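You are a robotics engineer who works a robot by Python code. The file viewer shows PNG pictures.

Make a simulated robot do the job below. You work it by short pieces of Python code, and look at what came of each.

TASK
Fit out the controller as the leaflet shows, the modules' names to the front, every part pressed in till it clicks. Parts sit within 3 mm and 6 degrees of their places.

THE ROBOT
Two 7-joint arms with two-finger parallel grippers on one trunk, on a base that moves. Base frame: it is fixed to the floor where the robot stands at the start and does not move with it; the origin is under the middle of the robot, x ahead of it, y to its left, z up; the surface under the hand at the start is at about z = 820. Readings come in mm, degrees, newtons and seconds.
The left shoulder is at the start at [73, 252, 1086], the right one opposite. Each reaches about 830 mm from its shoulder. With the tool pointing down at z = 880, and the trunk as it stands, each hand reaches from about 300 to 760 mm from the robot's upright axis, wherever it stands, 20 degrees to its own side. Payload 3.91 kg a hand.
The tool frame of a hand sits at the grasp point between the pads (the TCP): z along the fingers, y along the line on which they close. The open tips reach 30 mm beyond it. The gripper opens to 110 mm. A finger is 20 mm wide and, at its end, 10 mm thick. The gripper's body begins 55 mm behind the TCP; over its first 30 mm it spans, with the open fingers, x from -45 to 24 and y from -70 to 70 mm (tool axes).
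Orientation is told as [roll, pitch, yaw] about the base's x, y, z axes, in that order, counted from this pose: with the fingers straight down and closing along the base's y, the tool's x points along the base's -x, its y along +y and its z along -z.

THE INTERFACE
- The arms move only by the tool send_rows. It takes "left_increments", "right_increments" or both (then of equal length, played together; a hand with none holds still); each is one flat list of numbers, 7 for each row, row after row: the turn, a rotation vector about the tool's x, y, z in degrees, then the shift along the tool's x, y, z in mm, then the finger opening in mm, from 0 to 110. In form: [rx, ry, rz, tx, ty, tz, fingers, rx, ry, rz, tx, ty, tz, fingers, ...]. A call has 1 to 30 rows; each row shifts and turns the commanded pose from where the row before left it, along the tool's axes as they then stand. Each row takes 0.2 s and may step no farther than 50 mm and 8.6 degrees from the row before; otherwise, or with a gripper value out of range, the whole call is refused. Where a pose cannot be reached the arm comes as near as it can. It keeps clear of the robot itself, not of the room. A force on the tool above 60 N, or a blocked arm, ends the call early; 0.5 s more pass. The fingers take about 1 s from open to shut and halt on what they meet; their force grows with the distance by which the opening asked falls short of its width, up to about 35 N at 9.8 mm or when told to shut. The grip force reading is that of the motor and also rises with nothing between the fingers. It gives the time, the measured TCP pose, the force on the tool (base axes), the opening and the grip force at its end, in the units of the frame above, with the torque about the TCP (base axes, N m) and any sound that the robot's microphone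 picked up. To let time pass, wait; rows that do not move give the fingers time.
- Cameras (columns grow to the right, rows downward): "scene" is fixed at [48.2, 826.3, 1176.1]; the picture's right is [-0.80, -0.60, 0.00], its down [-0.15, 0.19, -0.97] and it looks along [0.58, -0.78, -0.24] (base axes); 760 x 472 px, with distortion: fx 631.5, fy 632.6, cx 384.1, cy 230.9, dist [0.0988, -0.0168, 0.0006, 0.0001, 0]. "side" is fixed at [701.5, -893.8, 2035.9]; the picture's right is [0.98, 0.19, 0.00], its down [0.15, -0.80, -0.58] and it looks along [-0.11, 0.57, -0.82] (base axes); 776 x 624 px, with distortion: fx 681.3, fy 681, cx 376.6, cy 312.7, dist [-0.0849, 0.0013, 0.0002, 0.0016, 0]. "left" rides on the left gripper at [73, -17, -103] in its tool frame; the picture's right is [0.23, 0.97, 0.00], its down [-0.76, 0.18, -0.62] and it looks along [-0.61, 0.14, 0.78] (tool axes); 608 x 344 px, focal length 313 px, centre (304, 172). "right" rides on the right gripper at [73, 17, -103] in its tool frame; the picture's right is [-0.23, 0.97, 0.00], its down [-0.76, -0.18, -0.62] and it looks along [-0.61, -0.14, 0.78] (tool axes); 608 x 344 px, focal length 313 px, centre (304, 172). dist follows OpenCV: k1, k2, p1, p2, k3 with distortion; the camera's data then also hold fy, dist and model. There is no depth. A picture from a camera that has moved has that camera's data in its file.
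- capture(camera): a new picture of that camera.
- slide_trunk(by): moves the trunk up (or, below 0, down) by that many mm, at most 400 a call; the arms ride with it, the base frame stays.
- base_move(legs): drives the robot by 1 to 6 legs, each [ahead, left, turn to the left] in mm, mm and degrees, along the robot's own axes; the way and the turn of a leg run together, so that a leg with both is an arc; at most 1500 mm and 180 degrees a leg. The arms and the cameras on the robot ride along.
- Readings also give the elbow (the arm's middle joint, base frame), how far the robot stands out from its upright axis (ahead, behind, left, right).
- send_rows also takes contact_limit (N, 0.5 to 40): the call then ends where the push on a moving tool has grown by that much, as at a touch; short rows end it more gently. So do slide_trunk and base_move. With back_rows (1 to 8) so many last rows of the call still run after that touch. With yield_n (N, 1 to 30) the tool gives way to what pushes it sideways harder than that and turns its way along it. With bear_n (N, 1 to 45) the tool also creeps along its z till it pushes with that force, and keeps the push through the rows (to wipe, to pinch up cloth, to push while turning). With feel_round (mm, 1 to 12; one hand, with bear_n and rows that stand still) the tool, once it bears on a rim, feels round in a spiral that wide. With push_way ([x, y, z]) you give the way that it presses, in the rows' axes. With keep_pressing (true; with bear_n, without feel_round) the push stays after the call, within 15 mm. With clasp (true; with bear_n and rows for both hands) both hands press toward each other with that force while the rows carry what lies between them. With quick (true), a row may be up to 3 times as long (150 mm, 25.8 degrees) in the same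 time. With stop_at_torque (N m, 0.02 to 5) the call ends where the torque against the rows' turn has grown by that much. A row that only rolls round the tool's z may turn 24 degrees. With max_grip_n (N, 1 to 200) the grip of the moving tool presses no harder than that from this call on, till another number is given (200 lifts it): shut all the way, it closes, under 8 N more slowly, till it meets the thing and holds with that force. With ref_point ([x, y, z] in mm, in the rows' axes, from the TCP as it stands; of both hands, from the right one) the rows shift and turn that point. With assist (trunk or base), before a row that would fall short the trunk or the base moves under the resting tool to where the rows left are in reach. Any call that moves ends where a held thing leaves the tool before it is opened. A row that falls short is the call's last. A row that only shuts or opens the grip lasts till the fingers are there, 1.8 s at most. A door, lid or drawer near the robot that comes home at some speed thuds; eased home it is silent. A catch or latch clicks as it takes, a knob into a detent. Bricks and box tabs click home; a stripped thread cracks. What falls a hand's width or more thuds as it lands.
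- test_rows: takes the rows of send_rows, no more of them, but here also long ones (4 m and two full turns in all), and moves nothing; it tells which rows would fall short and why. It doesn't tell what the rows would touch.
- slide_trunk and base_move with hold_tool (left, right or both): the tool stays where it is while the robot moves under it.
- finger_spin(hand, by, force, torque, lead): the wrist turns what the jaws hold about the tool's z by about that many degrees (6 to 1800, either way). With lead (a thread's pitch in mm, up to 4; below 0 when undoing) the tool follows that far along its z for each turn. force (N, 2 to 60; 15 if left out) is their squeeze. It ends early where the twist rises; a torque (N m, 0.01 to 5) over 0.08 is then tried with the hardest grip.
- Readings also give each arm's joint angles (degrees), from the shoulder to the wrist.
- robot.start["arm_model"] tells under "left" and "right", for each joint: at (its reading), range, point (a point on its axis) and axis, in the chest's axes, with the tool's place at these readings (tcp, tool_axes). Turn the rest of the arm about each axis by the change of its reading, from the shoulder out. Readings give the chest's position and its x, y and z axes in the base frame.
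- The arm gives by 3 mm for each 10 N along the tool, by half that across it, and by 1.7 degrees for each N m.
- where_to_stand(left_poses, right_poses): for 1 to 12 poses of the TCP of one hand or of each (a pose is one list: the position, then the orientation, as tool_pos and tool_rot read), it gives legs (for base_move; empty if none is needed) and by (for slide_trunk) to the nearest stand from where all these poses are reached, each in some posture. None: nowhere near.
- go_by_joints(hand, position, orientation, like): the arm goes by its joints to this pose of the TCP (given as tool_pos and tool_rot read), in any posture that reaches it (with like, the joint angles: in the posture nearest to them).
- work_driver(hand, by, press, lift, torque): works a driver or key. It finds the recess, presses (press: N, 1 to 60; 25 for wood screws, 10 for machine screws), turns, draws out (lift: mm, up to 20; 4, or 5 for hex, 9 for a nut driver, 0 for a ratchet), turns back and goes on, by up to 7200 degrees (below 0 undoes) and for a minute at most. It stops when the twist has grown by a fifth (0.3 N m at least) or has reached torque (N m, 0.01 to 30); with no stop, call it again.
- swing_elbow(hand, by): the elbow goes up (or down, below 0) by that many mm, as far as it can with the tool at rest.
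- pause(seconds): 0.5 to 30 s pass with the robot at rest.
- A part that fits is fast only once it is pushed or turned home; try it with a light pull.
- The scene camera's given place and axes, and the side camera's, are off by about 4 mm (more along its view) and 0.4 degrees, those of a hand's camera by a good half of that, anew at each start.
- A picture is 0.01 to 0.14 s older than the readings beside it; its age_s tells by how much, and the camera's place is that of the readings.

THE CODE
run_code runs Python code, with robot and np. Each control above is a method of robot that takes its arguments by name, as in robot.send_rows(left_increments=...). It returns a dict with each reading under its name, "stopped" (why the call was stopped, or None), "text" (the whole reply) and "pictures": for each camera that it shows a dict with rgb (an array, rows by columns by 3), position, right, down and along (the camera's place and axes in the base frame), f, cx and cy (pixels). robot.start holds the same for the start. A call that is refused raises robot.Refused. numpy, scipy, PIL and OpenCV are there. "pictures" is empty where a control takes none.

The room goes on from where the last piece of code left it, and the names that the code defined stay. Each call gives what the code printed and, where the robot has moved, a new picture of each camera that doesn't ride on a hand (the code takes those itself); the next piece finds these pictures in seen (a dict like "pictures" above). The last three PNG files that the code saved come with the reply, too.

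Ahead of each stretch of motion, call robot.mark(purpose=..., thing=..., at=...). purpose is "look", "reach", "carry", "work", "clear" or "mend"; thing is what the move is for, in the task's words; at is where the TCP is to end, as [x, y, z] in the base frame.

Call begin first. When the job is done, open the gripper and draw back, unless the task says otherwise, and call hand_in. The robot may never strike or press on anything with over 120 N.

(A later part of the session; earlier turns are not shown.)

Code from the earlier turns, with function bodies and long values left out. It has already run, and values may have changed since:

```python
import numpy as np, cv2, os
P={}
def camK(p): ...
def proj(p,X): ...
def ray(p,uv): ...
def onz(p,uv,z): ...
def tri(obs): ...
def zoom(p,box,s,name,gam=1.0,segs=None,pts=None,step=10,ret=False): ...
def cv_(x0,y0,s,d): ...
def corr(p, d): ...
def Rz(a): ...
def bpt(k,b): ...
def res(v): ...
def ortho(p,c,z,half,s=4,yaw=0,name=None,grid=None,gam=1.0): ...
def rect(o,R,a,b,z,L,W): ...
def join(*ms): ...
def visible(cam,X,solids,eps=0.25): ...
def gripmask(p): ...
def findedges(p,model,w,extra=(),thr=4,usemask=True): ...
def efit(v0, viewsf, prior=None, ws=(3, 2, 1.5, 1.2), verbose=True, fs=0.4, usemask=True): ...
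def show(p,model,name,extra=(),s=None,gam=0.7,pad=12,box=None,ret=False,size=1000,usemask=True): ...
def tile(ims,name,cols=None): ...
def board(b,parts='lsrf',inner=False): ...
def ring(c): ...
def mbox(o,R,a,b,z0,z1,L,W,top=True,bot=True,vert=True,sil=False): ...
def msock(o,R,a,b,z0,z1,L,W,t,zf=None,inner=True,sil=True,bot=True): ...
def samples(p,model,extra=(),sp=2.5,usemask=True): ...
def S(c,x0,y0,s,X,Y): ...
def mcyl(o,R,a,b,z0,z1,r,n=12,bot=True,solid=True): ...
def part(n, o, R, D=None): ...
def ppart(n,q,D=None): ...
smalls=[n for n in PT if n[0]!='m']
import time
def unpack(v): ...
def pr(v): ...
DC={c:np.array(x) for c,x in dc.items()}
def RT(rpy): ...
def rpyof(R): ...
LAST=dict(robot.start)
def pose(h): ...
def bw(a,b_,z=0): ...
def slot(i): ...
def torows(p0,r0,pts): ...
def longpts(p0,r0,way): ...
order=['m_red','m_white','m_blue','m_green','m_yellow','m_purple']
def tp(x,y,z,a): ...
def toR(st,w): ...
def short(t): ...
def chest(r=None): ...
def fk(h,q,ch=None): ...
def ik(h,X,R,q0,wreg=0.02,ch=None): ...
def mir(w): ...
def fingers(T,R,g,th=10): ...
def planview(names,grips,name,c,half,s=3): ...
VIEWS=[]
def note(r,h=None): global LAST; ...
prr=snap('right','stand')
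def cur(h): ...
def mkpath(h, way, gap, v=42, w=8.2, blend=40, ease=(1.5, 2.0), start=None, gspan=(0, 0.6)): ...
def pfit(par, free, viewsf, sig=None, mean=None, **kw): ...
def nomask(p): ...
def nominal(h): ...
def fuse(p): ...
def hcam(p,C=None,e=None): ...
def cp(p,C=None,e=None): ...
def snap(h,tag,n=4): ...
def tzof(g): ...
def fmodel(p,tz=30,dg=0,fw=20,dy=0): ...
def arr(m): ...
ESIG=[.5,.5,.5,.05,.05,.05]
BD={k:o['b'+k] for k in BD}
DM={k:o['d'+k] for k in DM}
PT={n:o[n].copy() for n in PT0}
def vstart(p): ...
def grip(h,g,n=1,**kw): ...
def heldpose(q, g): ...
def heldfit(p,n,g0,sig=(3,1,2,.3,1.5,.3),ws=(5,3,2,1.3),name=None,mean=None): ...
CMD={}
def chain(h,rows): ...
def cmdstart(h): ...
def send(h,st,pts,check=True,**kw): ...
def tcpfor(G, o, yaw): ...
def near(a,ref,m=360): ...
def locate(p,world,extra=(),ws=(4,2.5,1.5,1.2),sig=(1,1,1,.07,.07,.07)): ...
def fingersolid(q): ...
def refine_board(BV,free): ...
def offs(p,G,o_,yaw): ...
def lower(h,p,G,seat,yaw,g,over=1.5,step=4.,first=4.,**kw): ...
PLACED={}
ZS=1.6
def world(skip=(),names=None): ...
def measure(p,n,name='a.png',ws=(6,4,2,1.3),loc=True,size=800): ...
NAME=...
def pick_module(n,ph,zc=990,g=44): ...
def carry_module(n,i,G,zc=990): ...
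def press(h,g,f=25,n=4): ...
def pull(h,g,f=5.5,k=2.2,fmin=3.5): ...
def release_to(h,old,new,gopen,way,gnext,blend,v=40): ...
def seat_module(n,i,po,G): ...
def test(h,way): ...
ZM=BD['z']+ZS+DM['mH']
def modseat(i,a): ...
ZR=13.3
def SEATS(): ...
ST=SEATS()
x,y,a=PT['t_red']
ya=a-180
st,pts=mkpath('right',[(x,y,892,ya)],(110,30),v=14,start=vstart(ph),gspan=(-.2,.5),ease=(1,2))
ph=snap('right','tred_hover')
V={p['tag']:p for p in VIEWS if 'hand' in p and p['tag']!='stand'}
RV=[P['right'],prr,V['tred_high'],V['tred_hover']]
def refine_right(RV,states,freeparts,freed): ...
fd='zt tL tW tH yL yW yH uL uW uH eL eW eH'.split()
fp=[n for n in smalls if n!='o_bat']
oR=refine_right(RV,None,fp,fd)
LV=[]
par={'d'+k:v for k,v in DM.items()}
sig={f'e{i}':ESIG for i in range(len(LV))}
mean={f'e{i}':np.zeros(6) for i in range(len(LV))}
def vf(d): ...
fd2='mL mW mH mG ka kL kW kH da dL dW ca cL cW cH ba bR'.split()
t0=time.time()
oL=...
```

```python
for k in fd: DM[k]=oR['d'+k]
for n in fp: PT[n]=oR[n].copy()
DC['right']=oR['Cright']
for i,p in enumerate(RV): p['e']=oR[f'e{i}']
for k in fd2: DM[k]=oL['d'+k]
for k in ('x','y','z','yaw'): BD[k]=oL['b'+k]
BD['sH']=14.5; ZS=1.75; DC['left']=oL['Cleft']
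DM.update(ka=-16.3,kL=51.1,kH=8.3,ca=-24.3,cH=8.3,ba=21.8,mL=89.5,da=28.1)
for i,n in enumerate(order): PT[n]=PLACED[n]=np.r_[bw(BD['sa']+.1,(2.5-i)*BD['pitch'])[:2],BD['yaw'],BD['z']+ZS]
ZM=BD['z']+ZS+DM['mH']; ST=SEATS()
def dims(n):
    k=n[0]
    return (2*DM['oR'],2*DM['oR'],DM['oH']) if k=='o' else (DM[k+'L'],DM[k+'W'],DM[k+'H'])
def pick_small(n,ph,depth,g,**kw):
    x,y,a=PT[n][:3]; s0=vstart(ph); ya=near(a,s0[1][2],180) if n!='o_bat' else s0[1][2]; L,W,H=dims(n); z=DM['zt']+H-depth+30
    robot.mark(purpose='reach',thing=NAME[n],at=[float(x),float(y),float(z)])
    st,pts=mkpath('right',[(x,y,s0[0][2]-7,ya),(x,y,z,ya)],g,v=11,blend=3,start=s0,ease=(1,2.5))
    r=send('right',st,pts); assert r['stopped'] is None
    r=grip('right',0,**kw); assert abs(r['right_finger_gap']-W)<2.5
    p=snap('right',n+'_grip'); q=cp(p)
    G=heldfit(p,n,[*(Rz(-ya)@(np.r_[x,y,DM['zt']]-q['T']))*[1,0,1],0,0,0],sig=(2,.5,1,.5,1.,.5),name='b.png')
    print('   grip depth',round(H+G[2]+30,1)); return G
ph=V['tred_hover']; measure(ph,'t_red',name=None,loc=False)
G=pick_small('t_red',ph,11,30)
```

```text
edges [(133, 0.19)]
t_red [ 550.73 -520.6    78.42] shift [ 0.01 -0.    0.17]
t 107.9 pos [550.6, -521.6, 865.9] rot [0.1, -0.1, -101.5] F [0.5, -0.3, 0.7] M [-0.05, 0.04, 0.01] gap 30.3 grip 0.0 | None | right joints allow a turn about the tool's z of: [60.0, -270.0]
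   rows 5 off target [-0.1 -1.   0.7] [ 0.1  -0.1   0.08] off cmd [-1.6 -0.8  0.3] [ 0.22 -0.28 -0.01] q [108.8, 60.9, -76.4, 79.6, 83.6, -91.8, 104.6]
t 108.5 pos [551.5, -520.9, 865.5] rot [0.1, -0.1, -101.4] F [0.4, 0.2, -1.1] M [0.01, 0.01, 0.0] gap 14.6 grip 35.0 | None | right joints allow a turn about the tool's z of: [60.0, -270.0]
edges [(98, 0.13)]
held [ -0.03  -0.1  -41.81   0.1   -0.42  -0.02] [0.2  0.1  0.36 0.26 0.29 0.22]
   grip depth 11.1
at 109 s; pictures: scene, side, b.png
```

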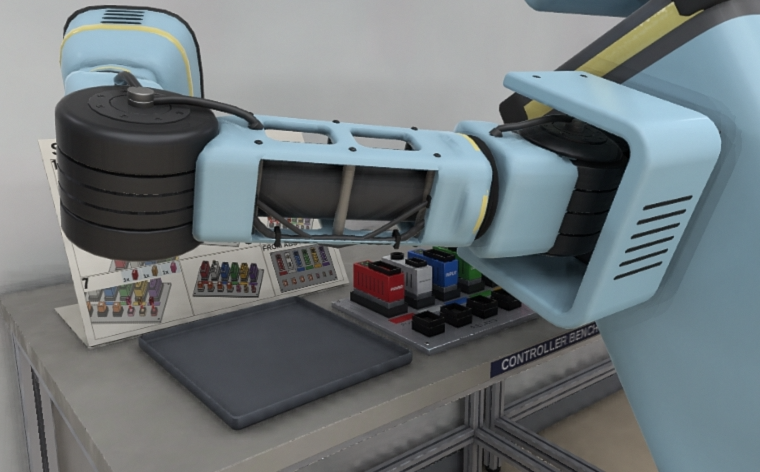

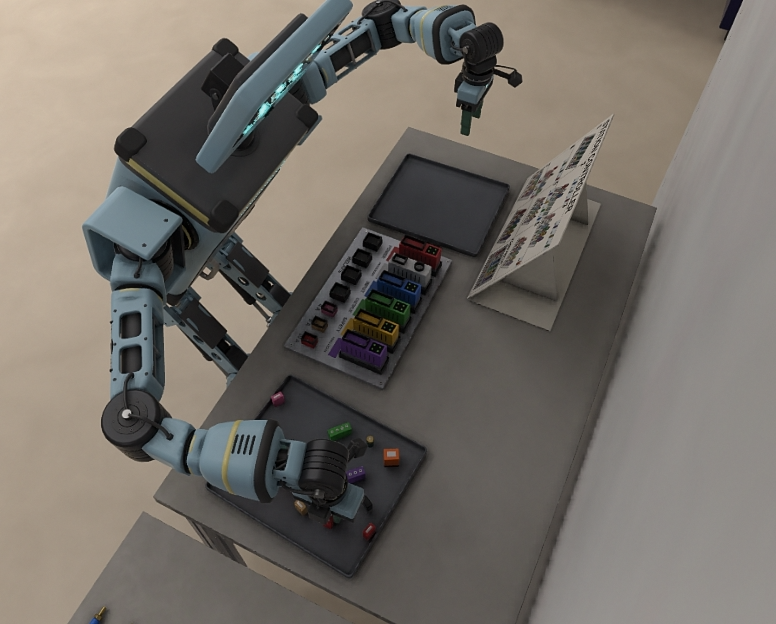

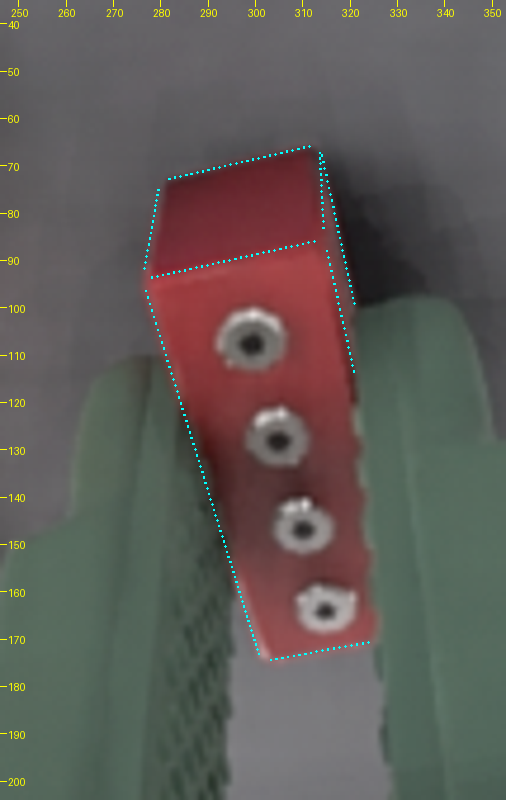

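```python
def carry_small(n,seat,G,zc,rim=8.3,hov=6,yaw=None,bl=((55,120),(60,16)),via=None):
    T,ya=tcpfor(G,seat+[0,0,rim+hov],BD['yaw']); ya=near(ya,-15,180) if yaw is None else yaw
    p,r=cur('right')
    way=[(p[0],p[1],zc,r[2]),(T[0],T[1],zc,ya),(*T,ya)] if via is None else via(p,r,T,ya)
    st,pts=mkpath('right',way,0,v=42,blend=list(bl),start=(p,r),ease=(2,4))
    CMD['right']=(p,RT(r))
    robot.mark(purpose='carry',thing=NAME[n],at=[float(T[0]),float(T[1]),float(T[2]-rim-hov)])
    r=send('right',st,pts); assert r['stopped'] is None
    return look_over(n,seat,G)
def look_over(n,seat,G):
    p=snap('right',n+'_over'); G=heldfit(p,n,G,sig=(.7,.3,.5,.4,.7,.4),ws=(3,2,1.3)); hp=part(n,*heldpose(cp(p),G))
    locate(p,world(skip=[n]),hp[1]); q=cp(p); offs(p,G,seat,BD['yaw'])
    show(q,join(world(skip=[n]),part(n,*heldpose(q,G))),'a.png',box=[100,0,500,240],s=3.4)
    return p,G
po,G=carry_small('t_red',ST['t_red'],G,968)
```

```text
t 112.9 pos [598.7, 87.9, 946.6] rot [-0.1, 0.1, -14.7] F [-0.1, -0.9, -0.4] M [0.01, -0.03, 0.03] gap 14.6 grip 35.1 | None | right joints allow a turn about the tool's z of: [80.0, -250.0]
   rows 20 off target [-0.5  0.2  0.4] [-0.1   0.1   0.18] off cmd [-0.5  0.2  0.4] [-0.1   0.1   0.18] q [122.9, -10.5, -82.6, 74.4, 90.0, -97.4, 85.0]
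edges [(86, 0.17)]
held [ -0.22   0.18 -42.05  -0.3    0.2    0.51] [0.16 0.09 0.3  0.23 0.45 0.21]
edges [(1624, 0.33)]
e [ 0.35 -0.07 -0.48  0.08 -0.16  0.02] [0.06 0.04 0.08 0.02 0.03 0.02]
part - seat (board axes) [-0.81  0.08 13.71] angles [-0.27  0.16  0.7 ]
at 113 s; pictures: scene, side, a.png
```

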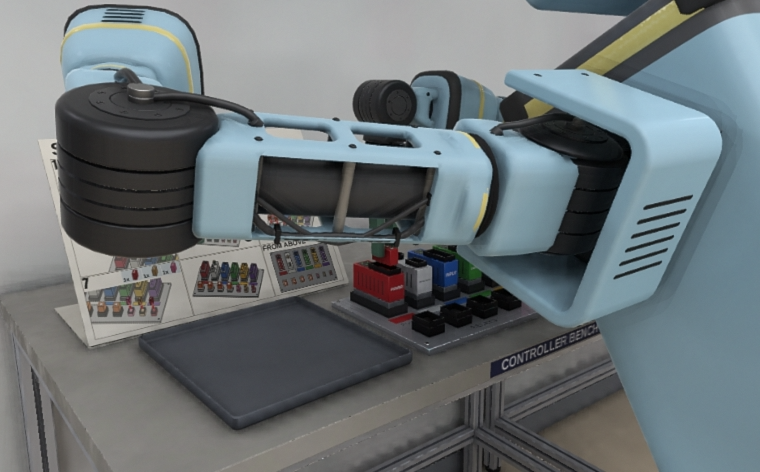

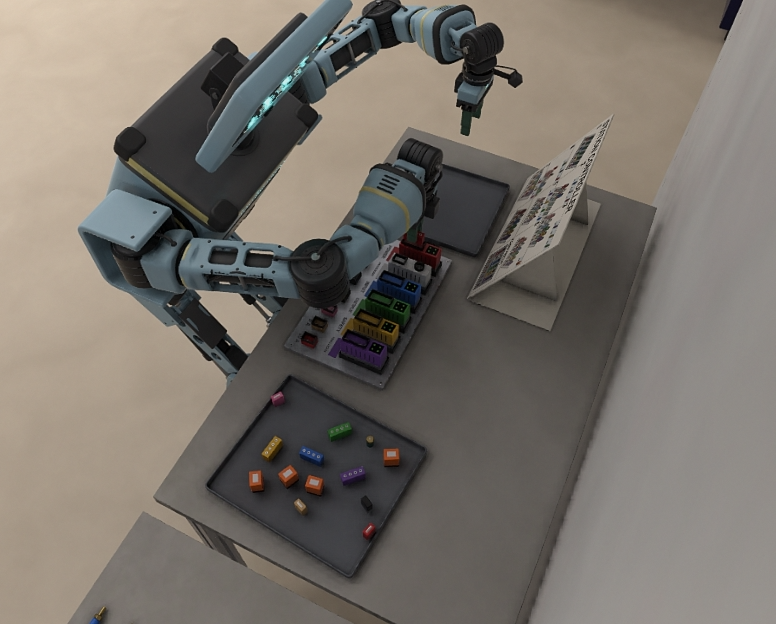

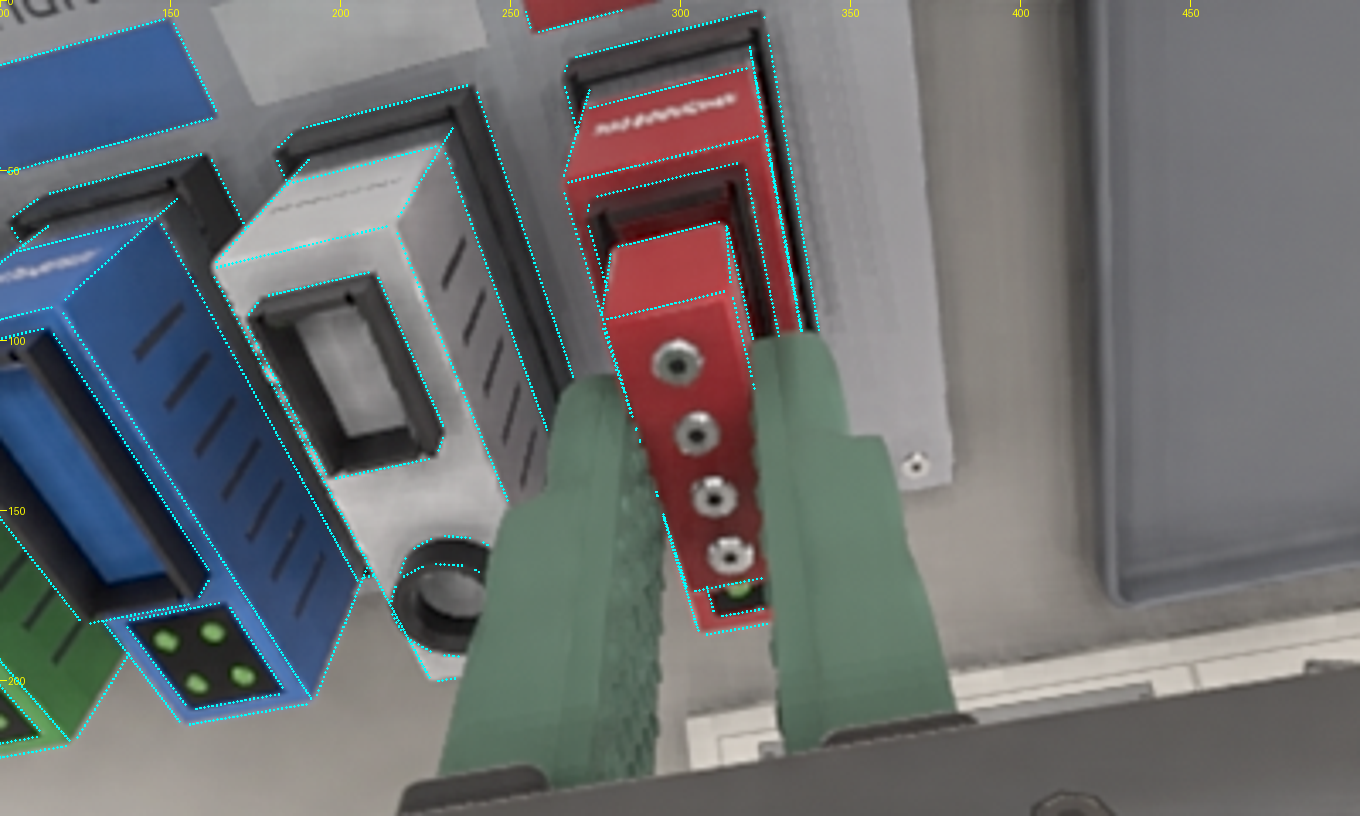

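```python
def insert_small(n,seat,po,G,rim=8.3,f=20,stop=2.5):
    G=G.copy(); G[5]=0; G[1]*=.5
    T,_=tcpfor(G,seat,BD['yaw'])
    robot.mark(purpose='work',thing=NAME[n]+' into its socket',at=[float(x) for x in T])
    above=cp(po)['T'][2]-T[2]-rim
    r,T,ya=lower('right',po,G,seat,BD['yaw'],0,over=-stop,first=max(.5,above-2.5),step=3.,contact_limit=8)
    if r['stopped'] is not None and r['right_tool_pos'][2]-T[2]>rim-2.5:
        print('STOPPED HIGH'); return None
    r=press('right',0,f)
    p=snap('right',n+'_in'); G2=heldfit(p,n,G,sig=(.7,.3,1.5,.4,1.5,.4),ws=(3,2,1.3)); hp=part(n,*heldpose(cp(p),G2)); locate(p,world(skip=[n]),hp[1]); d,e=offs(p,G2,seat,BD['yaw'])
    show(cp(p),join(world(skip=[n]),part(n,*heldpose(cp(p),G2))),'a.png',box=[180,20,420,220],s=4)
    return 'heard' in r['text'],d,G2
res=insert_small('t_red',ST['t_red'],po,G); print(res)
```

```text
t 114.1 pos [600.2, 87.3, 936.6] rot [0.0, 0.1, -14.9] F [-0.6, -0.2, 0.1] M [0.0, -0.03, -0.01] gap 14.6 grip 35.1 | None | right joints allow a turn about the tool's z of: [80.0, -250.0]
   rows 4 off target [ 0.9 -0.2  1.9] [0.  0.1 0. ] off cmd [ 0.2 -0.2  1.6] [0.03 0.06 0.17] q [121.8, -10.3, -83.3, 74.7, 89.2, -96.6, 85.0]
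   above seat 4.4 seat TCP [599.3   87.47 932.17]
t 115.1 pos [599.9, 87.0, 933.8] rot [0.1, 0.0, -14.9] F [0.7, -0.7, 21.0] M [-0.05, 0.03, 0.01] gap 14.6 grip 34.8 | None | right joints allow a turn about the tool's z of: [90.0, -250.0] / heard: snap
   mean [0.61, -0.56, 12.68]
edges [(79, 0.17)]
held [  0.14  -0.01 -41.14  -0.26  -0.88  -0.07] [0.29 0.09 0.38 0.23 0.52 0.19]
edges [(1599, 0.36)]
e [-0.23  0.03 -1.07  0.07 -0.14  0.11] [0.05 0.04 0.08 0.02 0.03 0.02]
part - seat (board axes) [ 0.33 -0.15  1.17] angles [-0.05 -1.09  0.07]
(True, array([ 0.33, -0.15,  1.17]), array([  0.14,  -0.01, -41.14,  -0.26,  -0.88,  -0.07]))
at 115 s; pictures: scene, side, a.png
```

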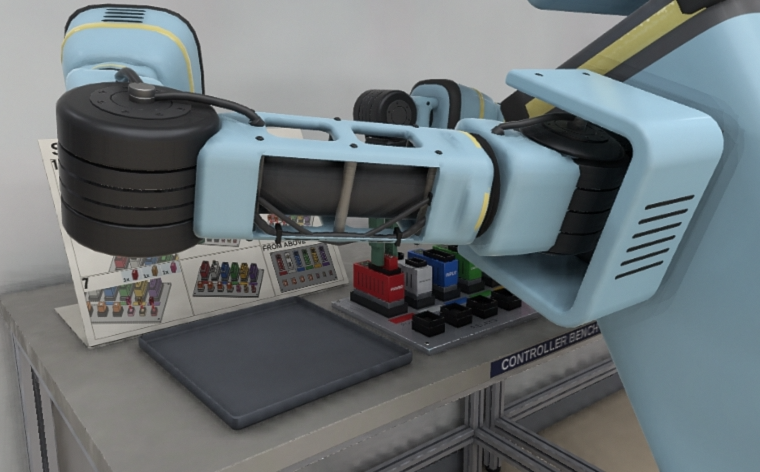

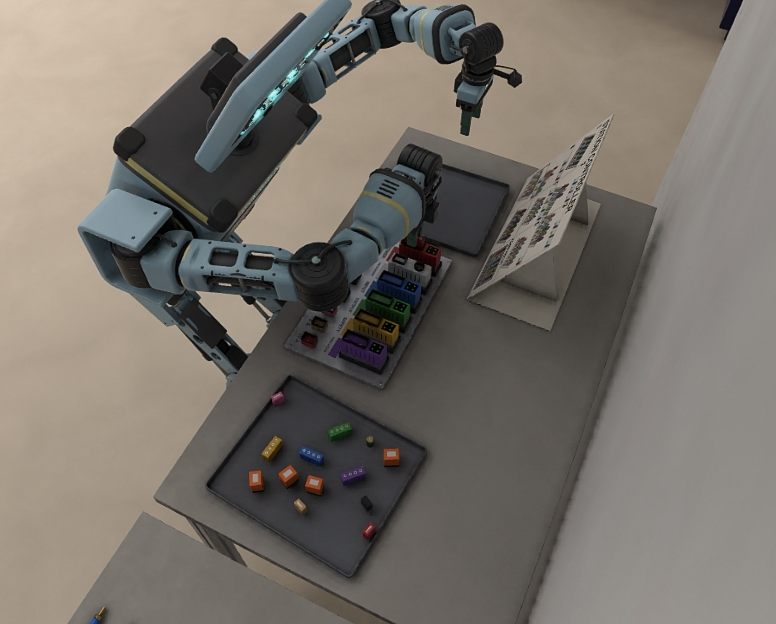

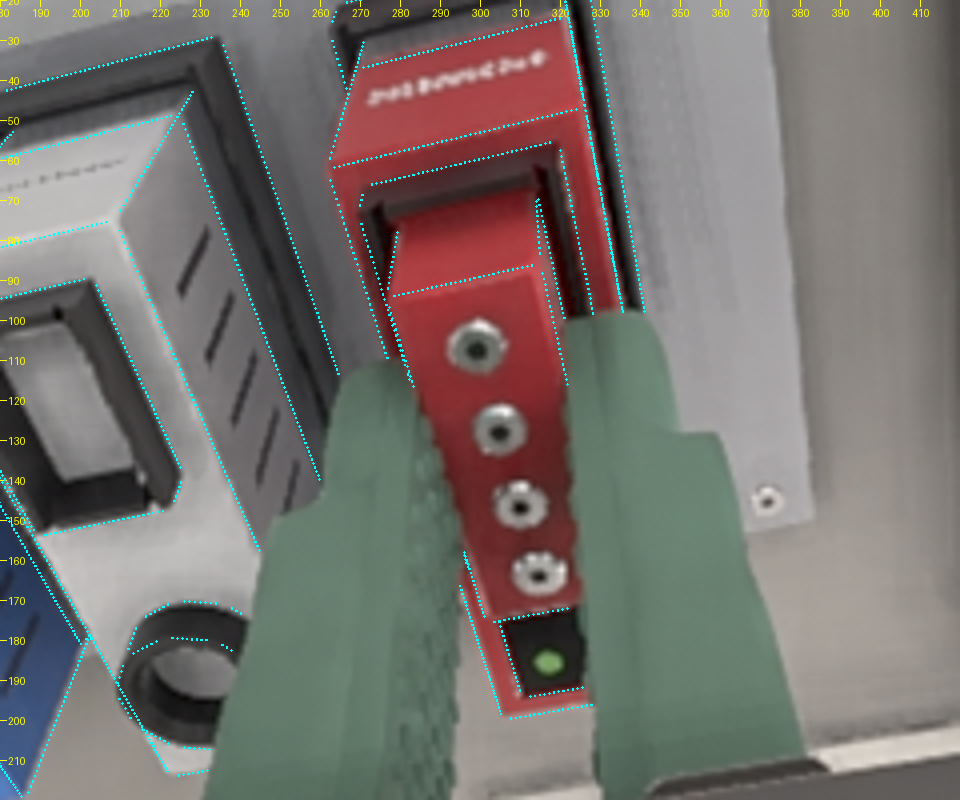

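```python
def check_pull(n,seat,f=4.0):
    robot.mark(purpose='work',thing=NAME[n]+': light pull',at=[float(x) for x in LAST['right_tool_pos']])
    r,rise=pull('right',0,f,2.2,2.0); assert rise<.9 and r['right_mean force'][2]<-2
    PT[n]=PLACED[n]=np.r_[seat[:2],BD['yaw'],seat[2]]
def next_small(old,n,g,gopen,zc=975,ya=None,zh=893):
    x,y,a=PT[n][:3]; ya=near(a,-15,180) if ya is None else ya
    release_to('right',NAME[old],NAME[n],gopen,[(x,y,zc,ya),(x,y,zh,ya)],g,[(12,50),(110,55)],v=42)
    ph=snap('right',n+'_hover'); measure(ph,n); return ph
check_pull('t_red',ST['t_red'])
ph=next_small('t_red','e_card',27,27,zc=972)
zoom(ph,(240,40,380,170),7,'b.png',.6)
```

```text
t 116.4 pos [600.0, 86.7, 933.8] rot [0.2, 0.1, -14.7] F [2.2, 3.0, -4.9] M [0.14, -0.12, 0.02] gap 14.6 grip 35.0 | None | right joints allow a turn about the tool's z of: [90.0, -250.0]
   pull: mean force [1.16, 2.65, -4.35] rise 0.0
t 117.4 pos [600.0, 86.7, 933.9] rot [0.2, 0.1, -14.7] F [-0.1, 0.2, 0.3] M [-0.02, 0.0, 0.01] gap 26.7 grip 0.0 | None | right joints allow a turn about the tool's z of: [90.0, -250.0]
t 121.4 pos [609.4, -490.9, 894.7] rot [-0.1, -0.4, -44.2] F [0.1, -0.4, -0.7] M [-0.01, -0.02, 0.0] gap 26.7 grip 0.0 | None | right joints allow a turn about the tool's z of: [120.0, -220.0]
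   rows 18 off target [-0.2 -0.6  1.7] [-0.1  -0.4  -0.25] off cmd [-0.2 -0.6  1.7] [-0.1  -0.4  -0.25] q [117.3, 50.6, -83.1, 70.4, 86.2, -92.9, 48.9]
edges [(160, 0.22)]
e [ 0.47  0.8  -0.07 -0.01  0.01  0.06] [0.11 0.09 0.12 0.06 0.06 0.04]
edges [(79, 0.25)]
e_card [ 610.31 -490.84  -43.7 ] shift [ 0.74 -0.51  0.25]
at 121 s; pictures: scene, side, a.png, b.png
```

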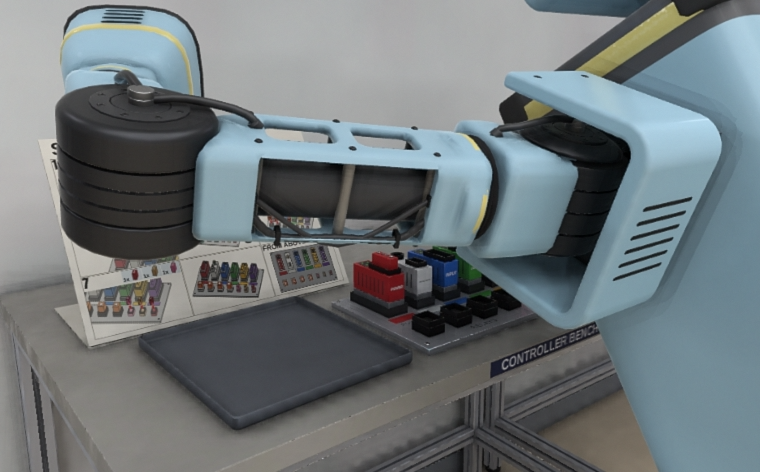

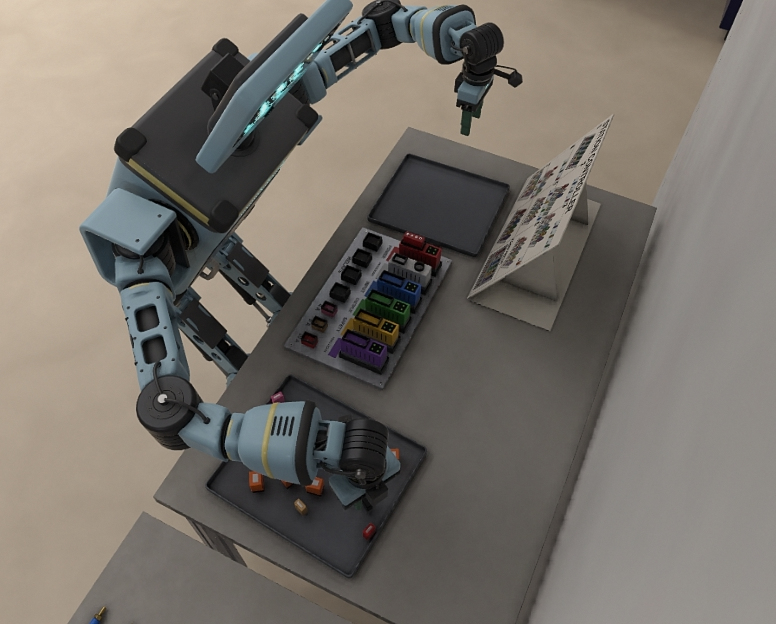

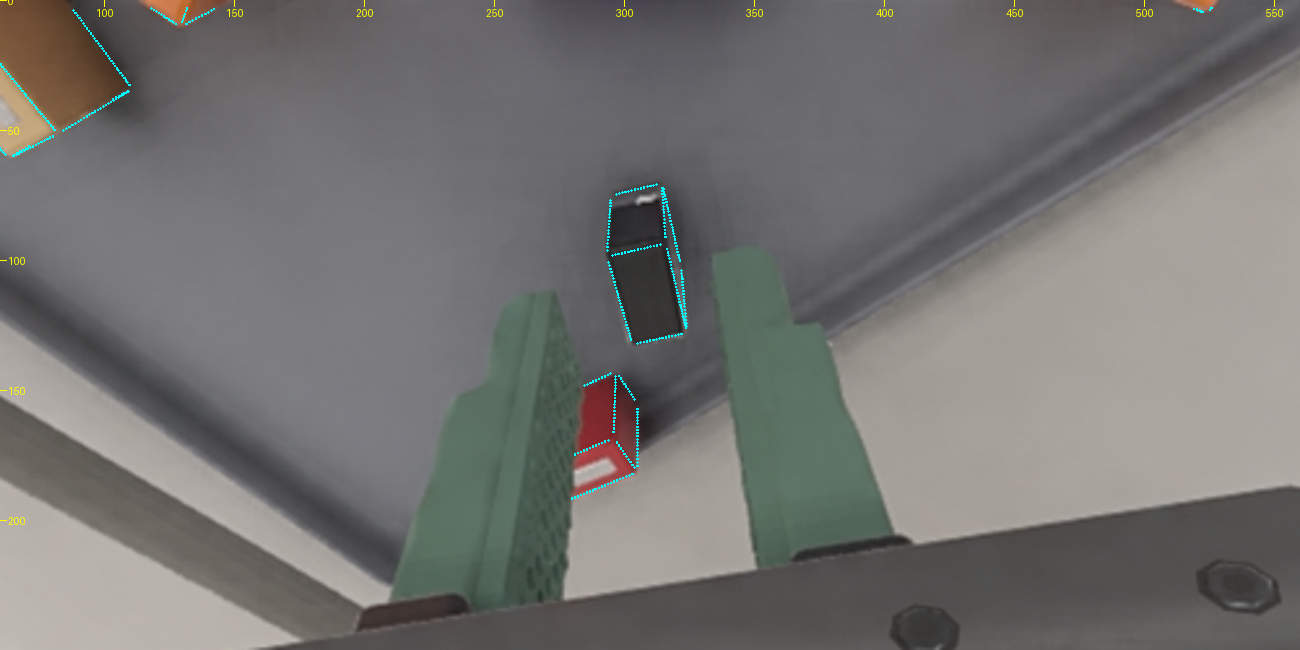

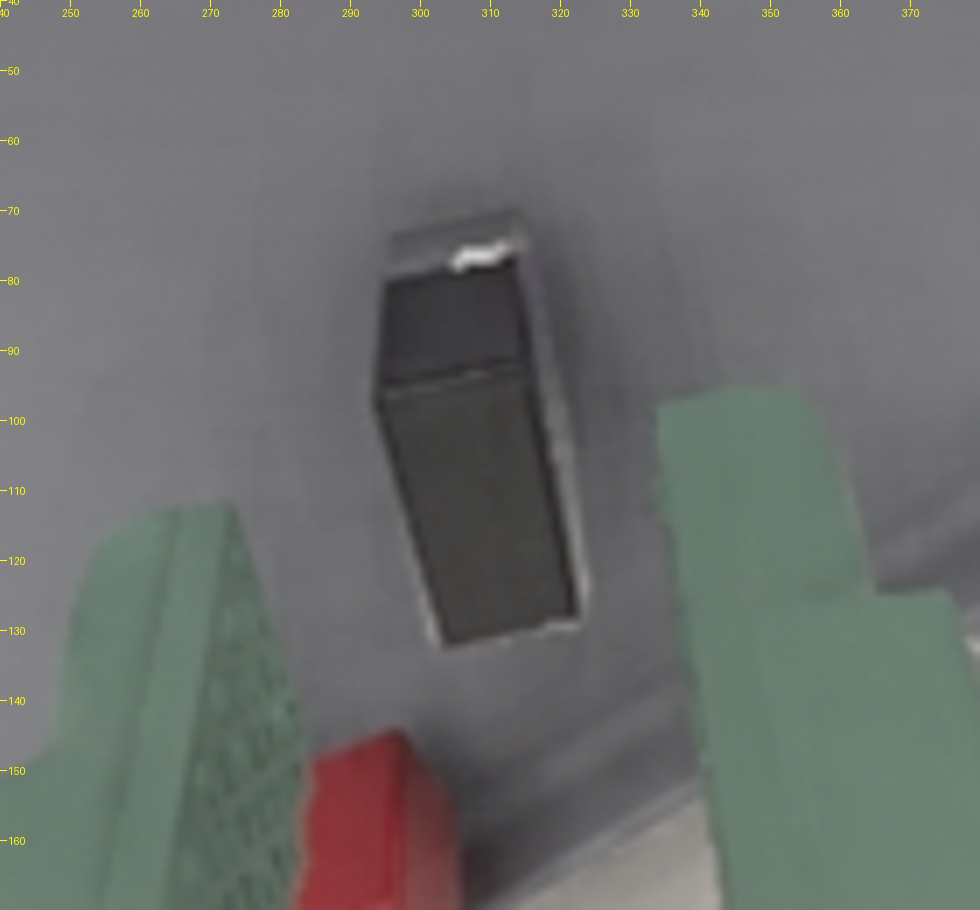

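```python
o=pfit({'q':PT['e_card'][:3],'s':np.array([DM['eL'],DM['eW'],DM['eH']])},['q','s'],lambda d:[(cp(p),ppart('e_card',d['q'],dict(DM,eL=d['s'][0],eW=d['s'][1],eH=d['s'][2])),()) for p in (ph,P['side'],P['right'],prr,V['tred_hover'])],ws=(2,1.3)); print(o,pfit.sd)
DM.update(eL=o['s'][0],eW=o['s'][1],eH=o['s'][2]); measure(ph,'e_card',name=None,loc=False,ws=(2,1.3))
G=pick_small('e_card',ph,15,27)
po,G=carry_small('e_card',ST['e_card'],G,972)
```

```text
edges [(81, 0.26), (15, 0.36), (18, 0.41), (18, 0.33), (21, 0.11)]
{'q': array([ 610.07, -490.7 ,  -44.37]), 's': array([20.94, 11.5 , 29.16])} {'q': array([0.13, 0.17, 0.37]), 's': array([0.29, 0.09, 0.55])}
edges [(82, 0.23)]
e_card [ 610.14 -490.68  -44.34] shift [-0.17  0.16 -0.64]
t 122.8 pos [609.8, -490.9, 868.0] rot [0.1, 0.2, -44.2] F [-0.3, 0.1, 1.1] M [0.0, -0.02, -0.01] gap 26.7 grip 0.0 | None | right joints allow a turn about the tool's z of: [120.0, -220.0]
   rows 5 off target [-0.3 -0.2  0.5] [0.1  0.2  0.14] off cmd [-1.3  0.   1.9] [-0.01 -0.16 -0.08] q [115.2, 50.2, -84.7, 69.2, 86.4, -89.7, 48.3]
t 123.3 pos [609.9, -490.9, 867.9] rot [0.1, 0.2, -44.2] F [-0.1, 0.2, -0.1] M [0.01, -0.02, 0.0] gap 10.8 grip 34.9 | None | right joints allow a turn about the tool's z of: [120.0, -220.0]
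edges [(36, 0.15)]
held [  0.73   0.4  -43.78  -0.18  -0.22   0.01] [0.44 0.21 0.68 0.42 0.61 0.44]
   grip depth 15.4
t 127.3 pos [575.3, 36.0, 948.9] rot [-0.2, 0.2, -14.9] F [-0.5, 0.0, 0.5] M [-0.01, 0.02, -0.04] gap 10.8 grip 35.4 | None | right joints allow a turn about the tool's z of: [80.0, -260.0]
   rows 18 off target [-0.9  0.7  0.7] [-0.2   0.2   0.01] off cmd [-0.9  0.7  0.7] [-0.2   0.2   0.01] q [123.9, 0.0, -84.0, 88.4, 93.1, -96.1, 88.9]
edges [(38, 0.2)]
held [  0.51   0.37 -43.66  -0.33  -0.09  -0.  ] [0.21 0.12 0.41 0.33 0.45 0.36]
edges [(2134, 0.3)]
e [-0.55  0.76 -0.44  0.14 -0.24  0.06] [0.05 0.03 0.06 0.02 0.03 0.01]
part - seat (board axes) [-1.37 -0.06 14.26] angles [-0.31 -0.1   0.06]
at 127 s; pictures: scene, side, b.png, a.png
```

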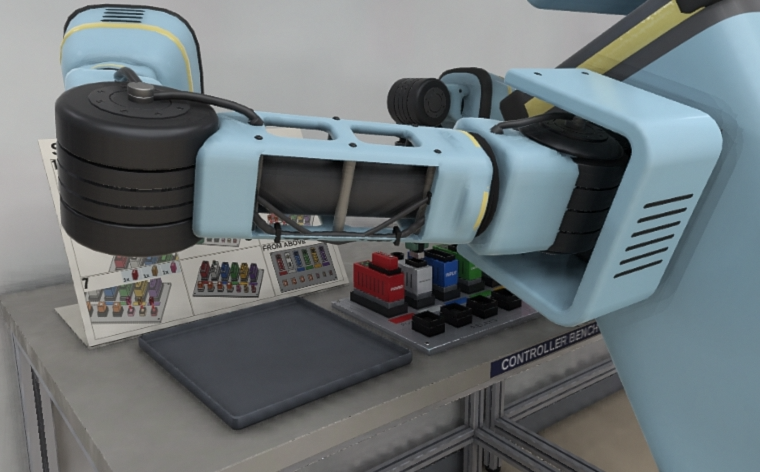

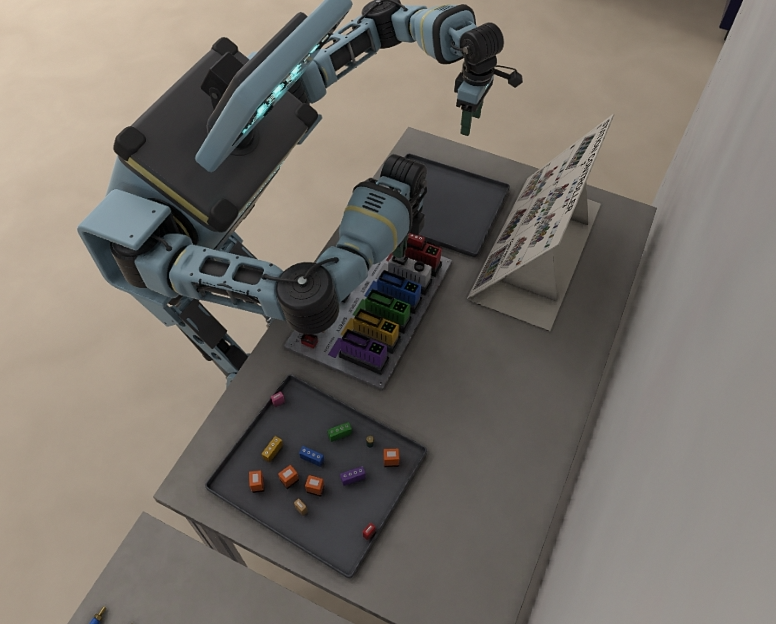

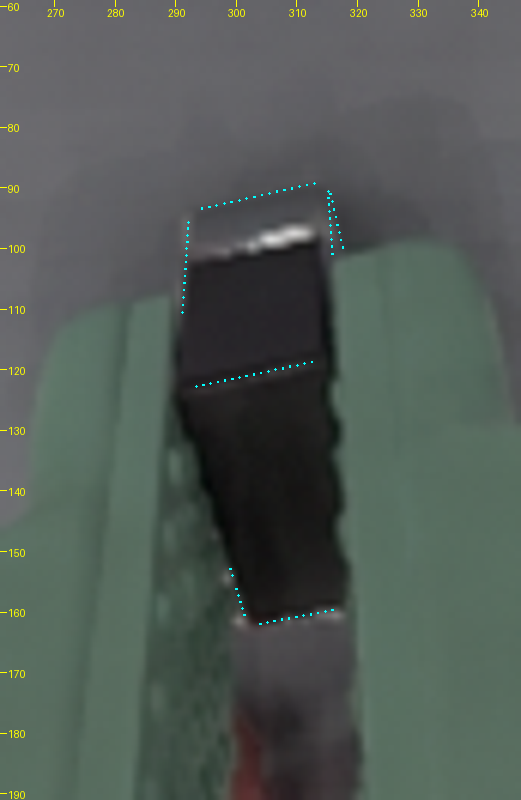

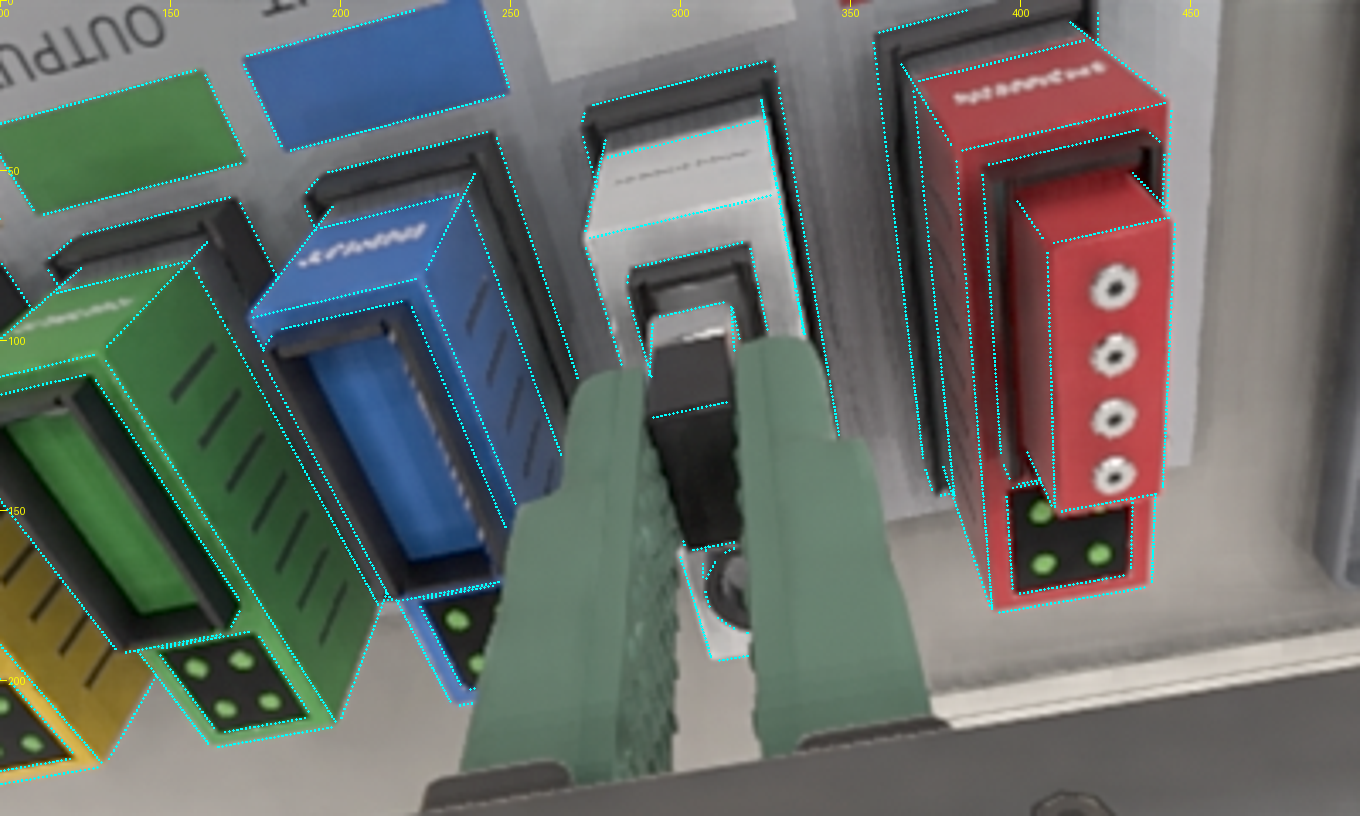

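```python
def insert_small(n,seat,po,G,rim=8.3,f=20,stop=2.5):
    G=G.copy(); G[5]=0
    T,_=tcpfor(G,seat,BD['yaw'])
    robot.mark(purpose='work',thing=NAME[n]+' into its socket',at=[float(x) for x in T])
    above=cp(po)['T'][2]-T[2]-rim
    r,T,ya=lower('right',po,G,seat,BD['yaw'],0,over=-stop,first=max(.5,above-2.5),step=3.,contact_limit=8)
    if r['stopped'] is not None and r['right_tool_pos'][2]-T[2]>rim-2.5:
        print('STOPPED HIGH'); return False,None,G
    r=press('right',0,f)
    p=snap('right',n+'_in'); G2=heldfit(p,n,G,sig=(.7,.3,1.,.4,1.,.4),ws=(3,2,1.3)); hp=part(n,*heldpose(cp(p),G2)); locate(p,world(skip=[n]),hp[1]); d,e=offs(p,G2,seat,BD['yaw'])
    show(cp(p),join(world(skip=[n]),part(n,*heldpose(cp(p),G2))),'c.png',box=[200,20,400,200],s=4)
    return 'heard' in r['text'],d,G2
res=insert_small('e_card',ST['e_card'],po,G); print(res)
if res[0]: check_pull('e_card',ST['e_card'])
```

```text
t 128.4 pos [576.0, 35.7, 939.9] rot [0.1, 0.3, -14.8] F [-1.7, 1.7, 6.0] M [0.04, 0.08, 0.0] gap 10.8 grip 34.9 | None | right joints allow a turn about the tool's z of: [80.0, -260.0]
   rows 4 off target [-0.4  0.4  3.6] [0.1 0.3 0.1] off cmd [-1.5  0.6  3.5] [0.12 0.29 0.17] q [122.9, 0.1, -84.6, 88.4, 92.1, -95.4, 88.6]
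   above seat 6.1 seat TCP [576.4   35.31 933.77]
t 129.4 pos [576.0, 35.2, 935.4] rot [0.2, 0.0, -14.9] F [-2.6, -0.1, 18.8] M [-0.02, 0.06, 0.03] gap 10.8 grip 34.9 | None | right joints allow a turn about the tool's z of: [80.0, -260.0] / heard: snap
   mean [-1.86, 0.56, 11.58]
edges [(35, 0.27)]
held [  0.16   0.56 -43.18  -0.35   0.3   -0.14] [0.29 0.15 0.62 0.33 0.62 0.36]
edges [(2108, 0.32)]
e [-0.67  0.21 -0.43  0.07 -0.21  0.05] [0.04 0.03 0.05 0.02 0.03 0.01]
part - seat (board axes) [-1.03  0.71  1.27] angles [-0.02  0.09 -0.05]
(True, array([-1.03,  0.71,  1.27]), array([  0.16,   0.56, -43.18,  -0.35,   0.3 ,  -0.14]))
t 130.7 pos [576.2, 35.2, 935.6] rot [0.0, 0.3, -14.9] F [-2.1, 0.7, 0.6] M [0.05, 0.11, 0.02] gap 10.8 grip 35.0 | None | right joints allow a turn about the tool's z of: [80.0, -260.0]
   pull: mean force [-1.51, 2.01, -0.12] rise 0.2
t 131.6 pos [576.2, 35.1, 935.7] rot [-0.1, 0.4, -14.8] F [-2.8, 2.3, -4.9] M [0.05, 0.07, -0.03] gap 10.8 grip 35.0 | None | right joints allow a turn about the tool's z of: [80.0, -260.0]
   pull: mean force [-1.88, 2.45, -4.08] rise 0.3
at 132 s; pictures: scene, side, c.png
```

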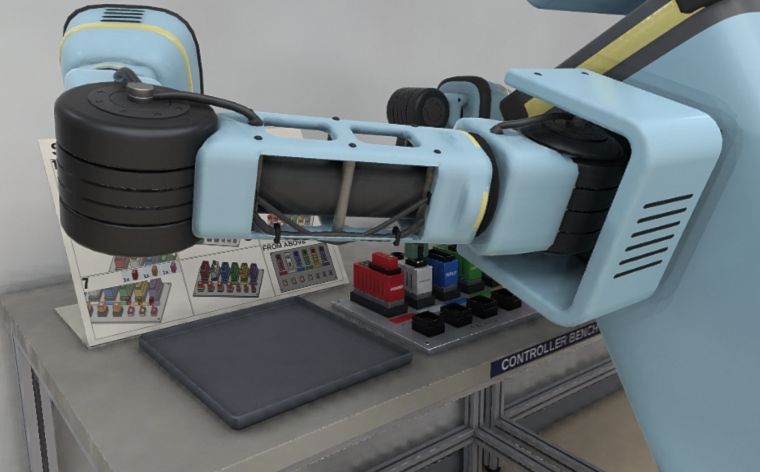

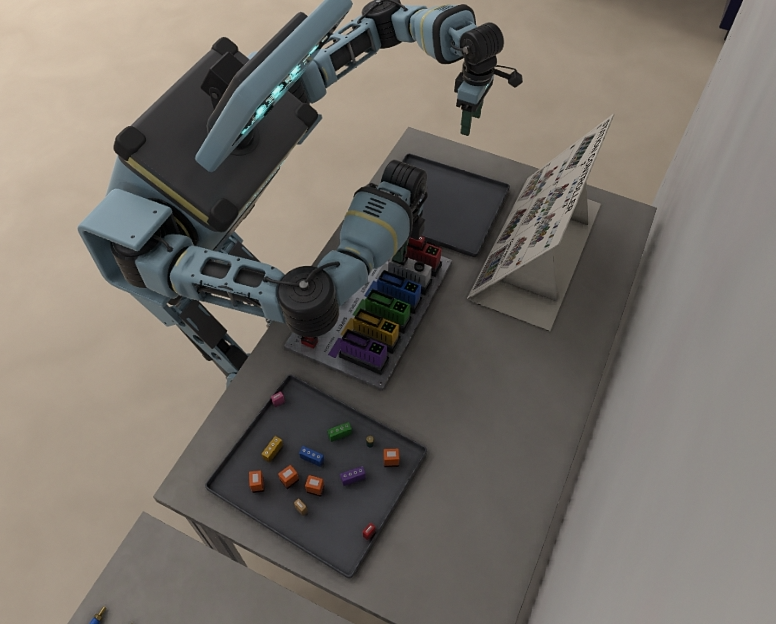

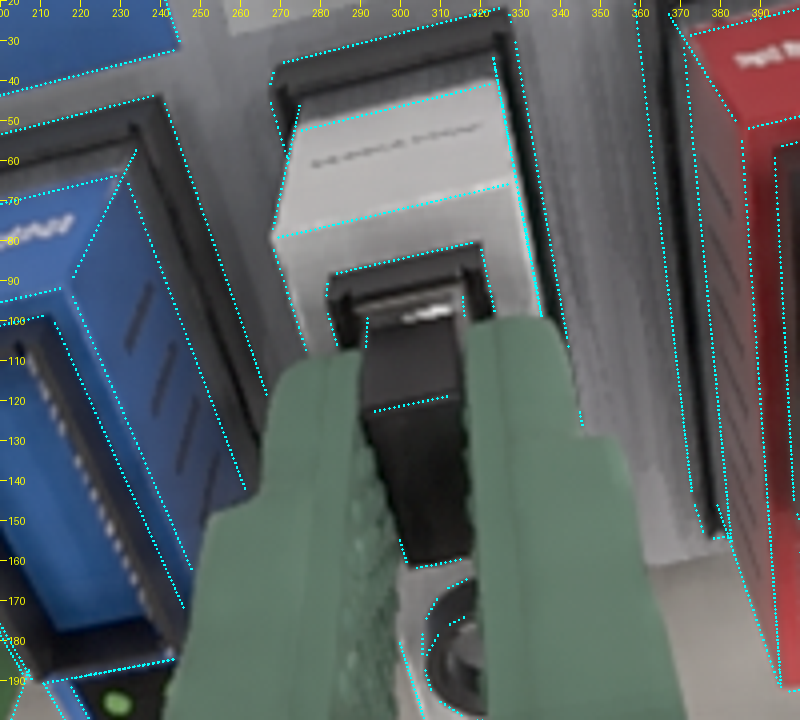

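```python
for n in ('t_red','e_card'): PT[n][3]+=.8
ZM+=.8; ST=SEATS()
PT['o_bat'][2]=-15
ph=next_small('e_card','o_bat',29,24,zc=977,ya=-15)
o=pfit({'q':PT['o_bat'][:2],'s':np.array([DM['oR'],DM['oH']])},['q','s'],lambda d:[(cp(p),ppart('o_bat',np.r_[d['q'],-15],dict(DM,oR=d['s'][0],oH=d['s'][1])),()) for p in (ph,P['side'],P['right'],prr,P['scene'])],ws=(3,2,1.3)); print(o,pfit.sd)
tile([show(cp(ph),ppart('o_bat',np.r_[o['q'],-15],dict(DM,oR=o['s'][0],oH=o['s'][1])),None,ret=True,pad=20),zoom(ph,(270,60,345,150),8,None,.7,ret=True)],'b.png')
```

```text
t 132.6 pos [576.4, 35.0, 935.8] rot [0.0, 0.4, -14.8] F [-0.2, 0.4, 0.1] M [0.0, -0.03, -0.01] gap 24.1 grip 0.0 | None | right joints allow a turn about the tool's z of: [80.0, -260.0]
t 135.9 pos [590.3, -370.0, 895.3] rot [-0.1, -0.2, -15.3] F [-0.4, 0.0, -0.4] M [0.01, -0.03, 0.06] gap 27.7 grip 0.0 | None | right joints allow a turn about the tool's z of: [130.0, -210.0]
   rows 14 off target [-2.3 -1.8  2.3] [-0.1 -0.2 -0.3] off cmd [-2.3 -1.8  2.3] [-0.1 -0.2 -0.3] q [114.6, 49.8, -81.3, 91.9, 86.0, -93.9, 42.1]
edges [(441, 0.27)]
e [-0.24  0.37 -0.53  0.07 -0.04 -0.01] [0.09 0.08 0.11 0.05 0.05 0.03]
edges [(27, 0.36)]
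o_bat [ 591.15 -367.83  -15.21] shift [-1.47  0.4  -0.21]
edges [(28, 0.19), (2, 0.37), (4, 0.17), (3, 0.36), (6, 0.22)]
{'q': array([ 591.53, -368.01]), 's': array([ 6.77, 23.98])} {'q': array([0.25, 0.17]), 's': array([0.11, 0.56])}
at 136 s; pictures: scene, side, a.png, b.png
```

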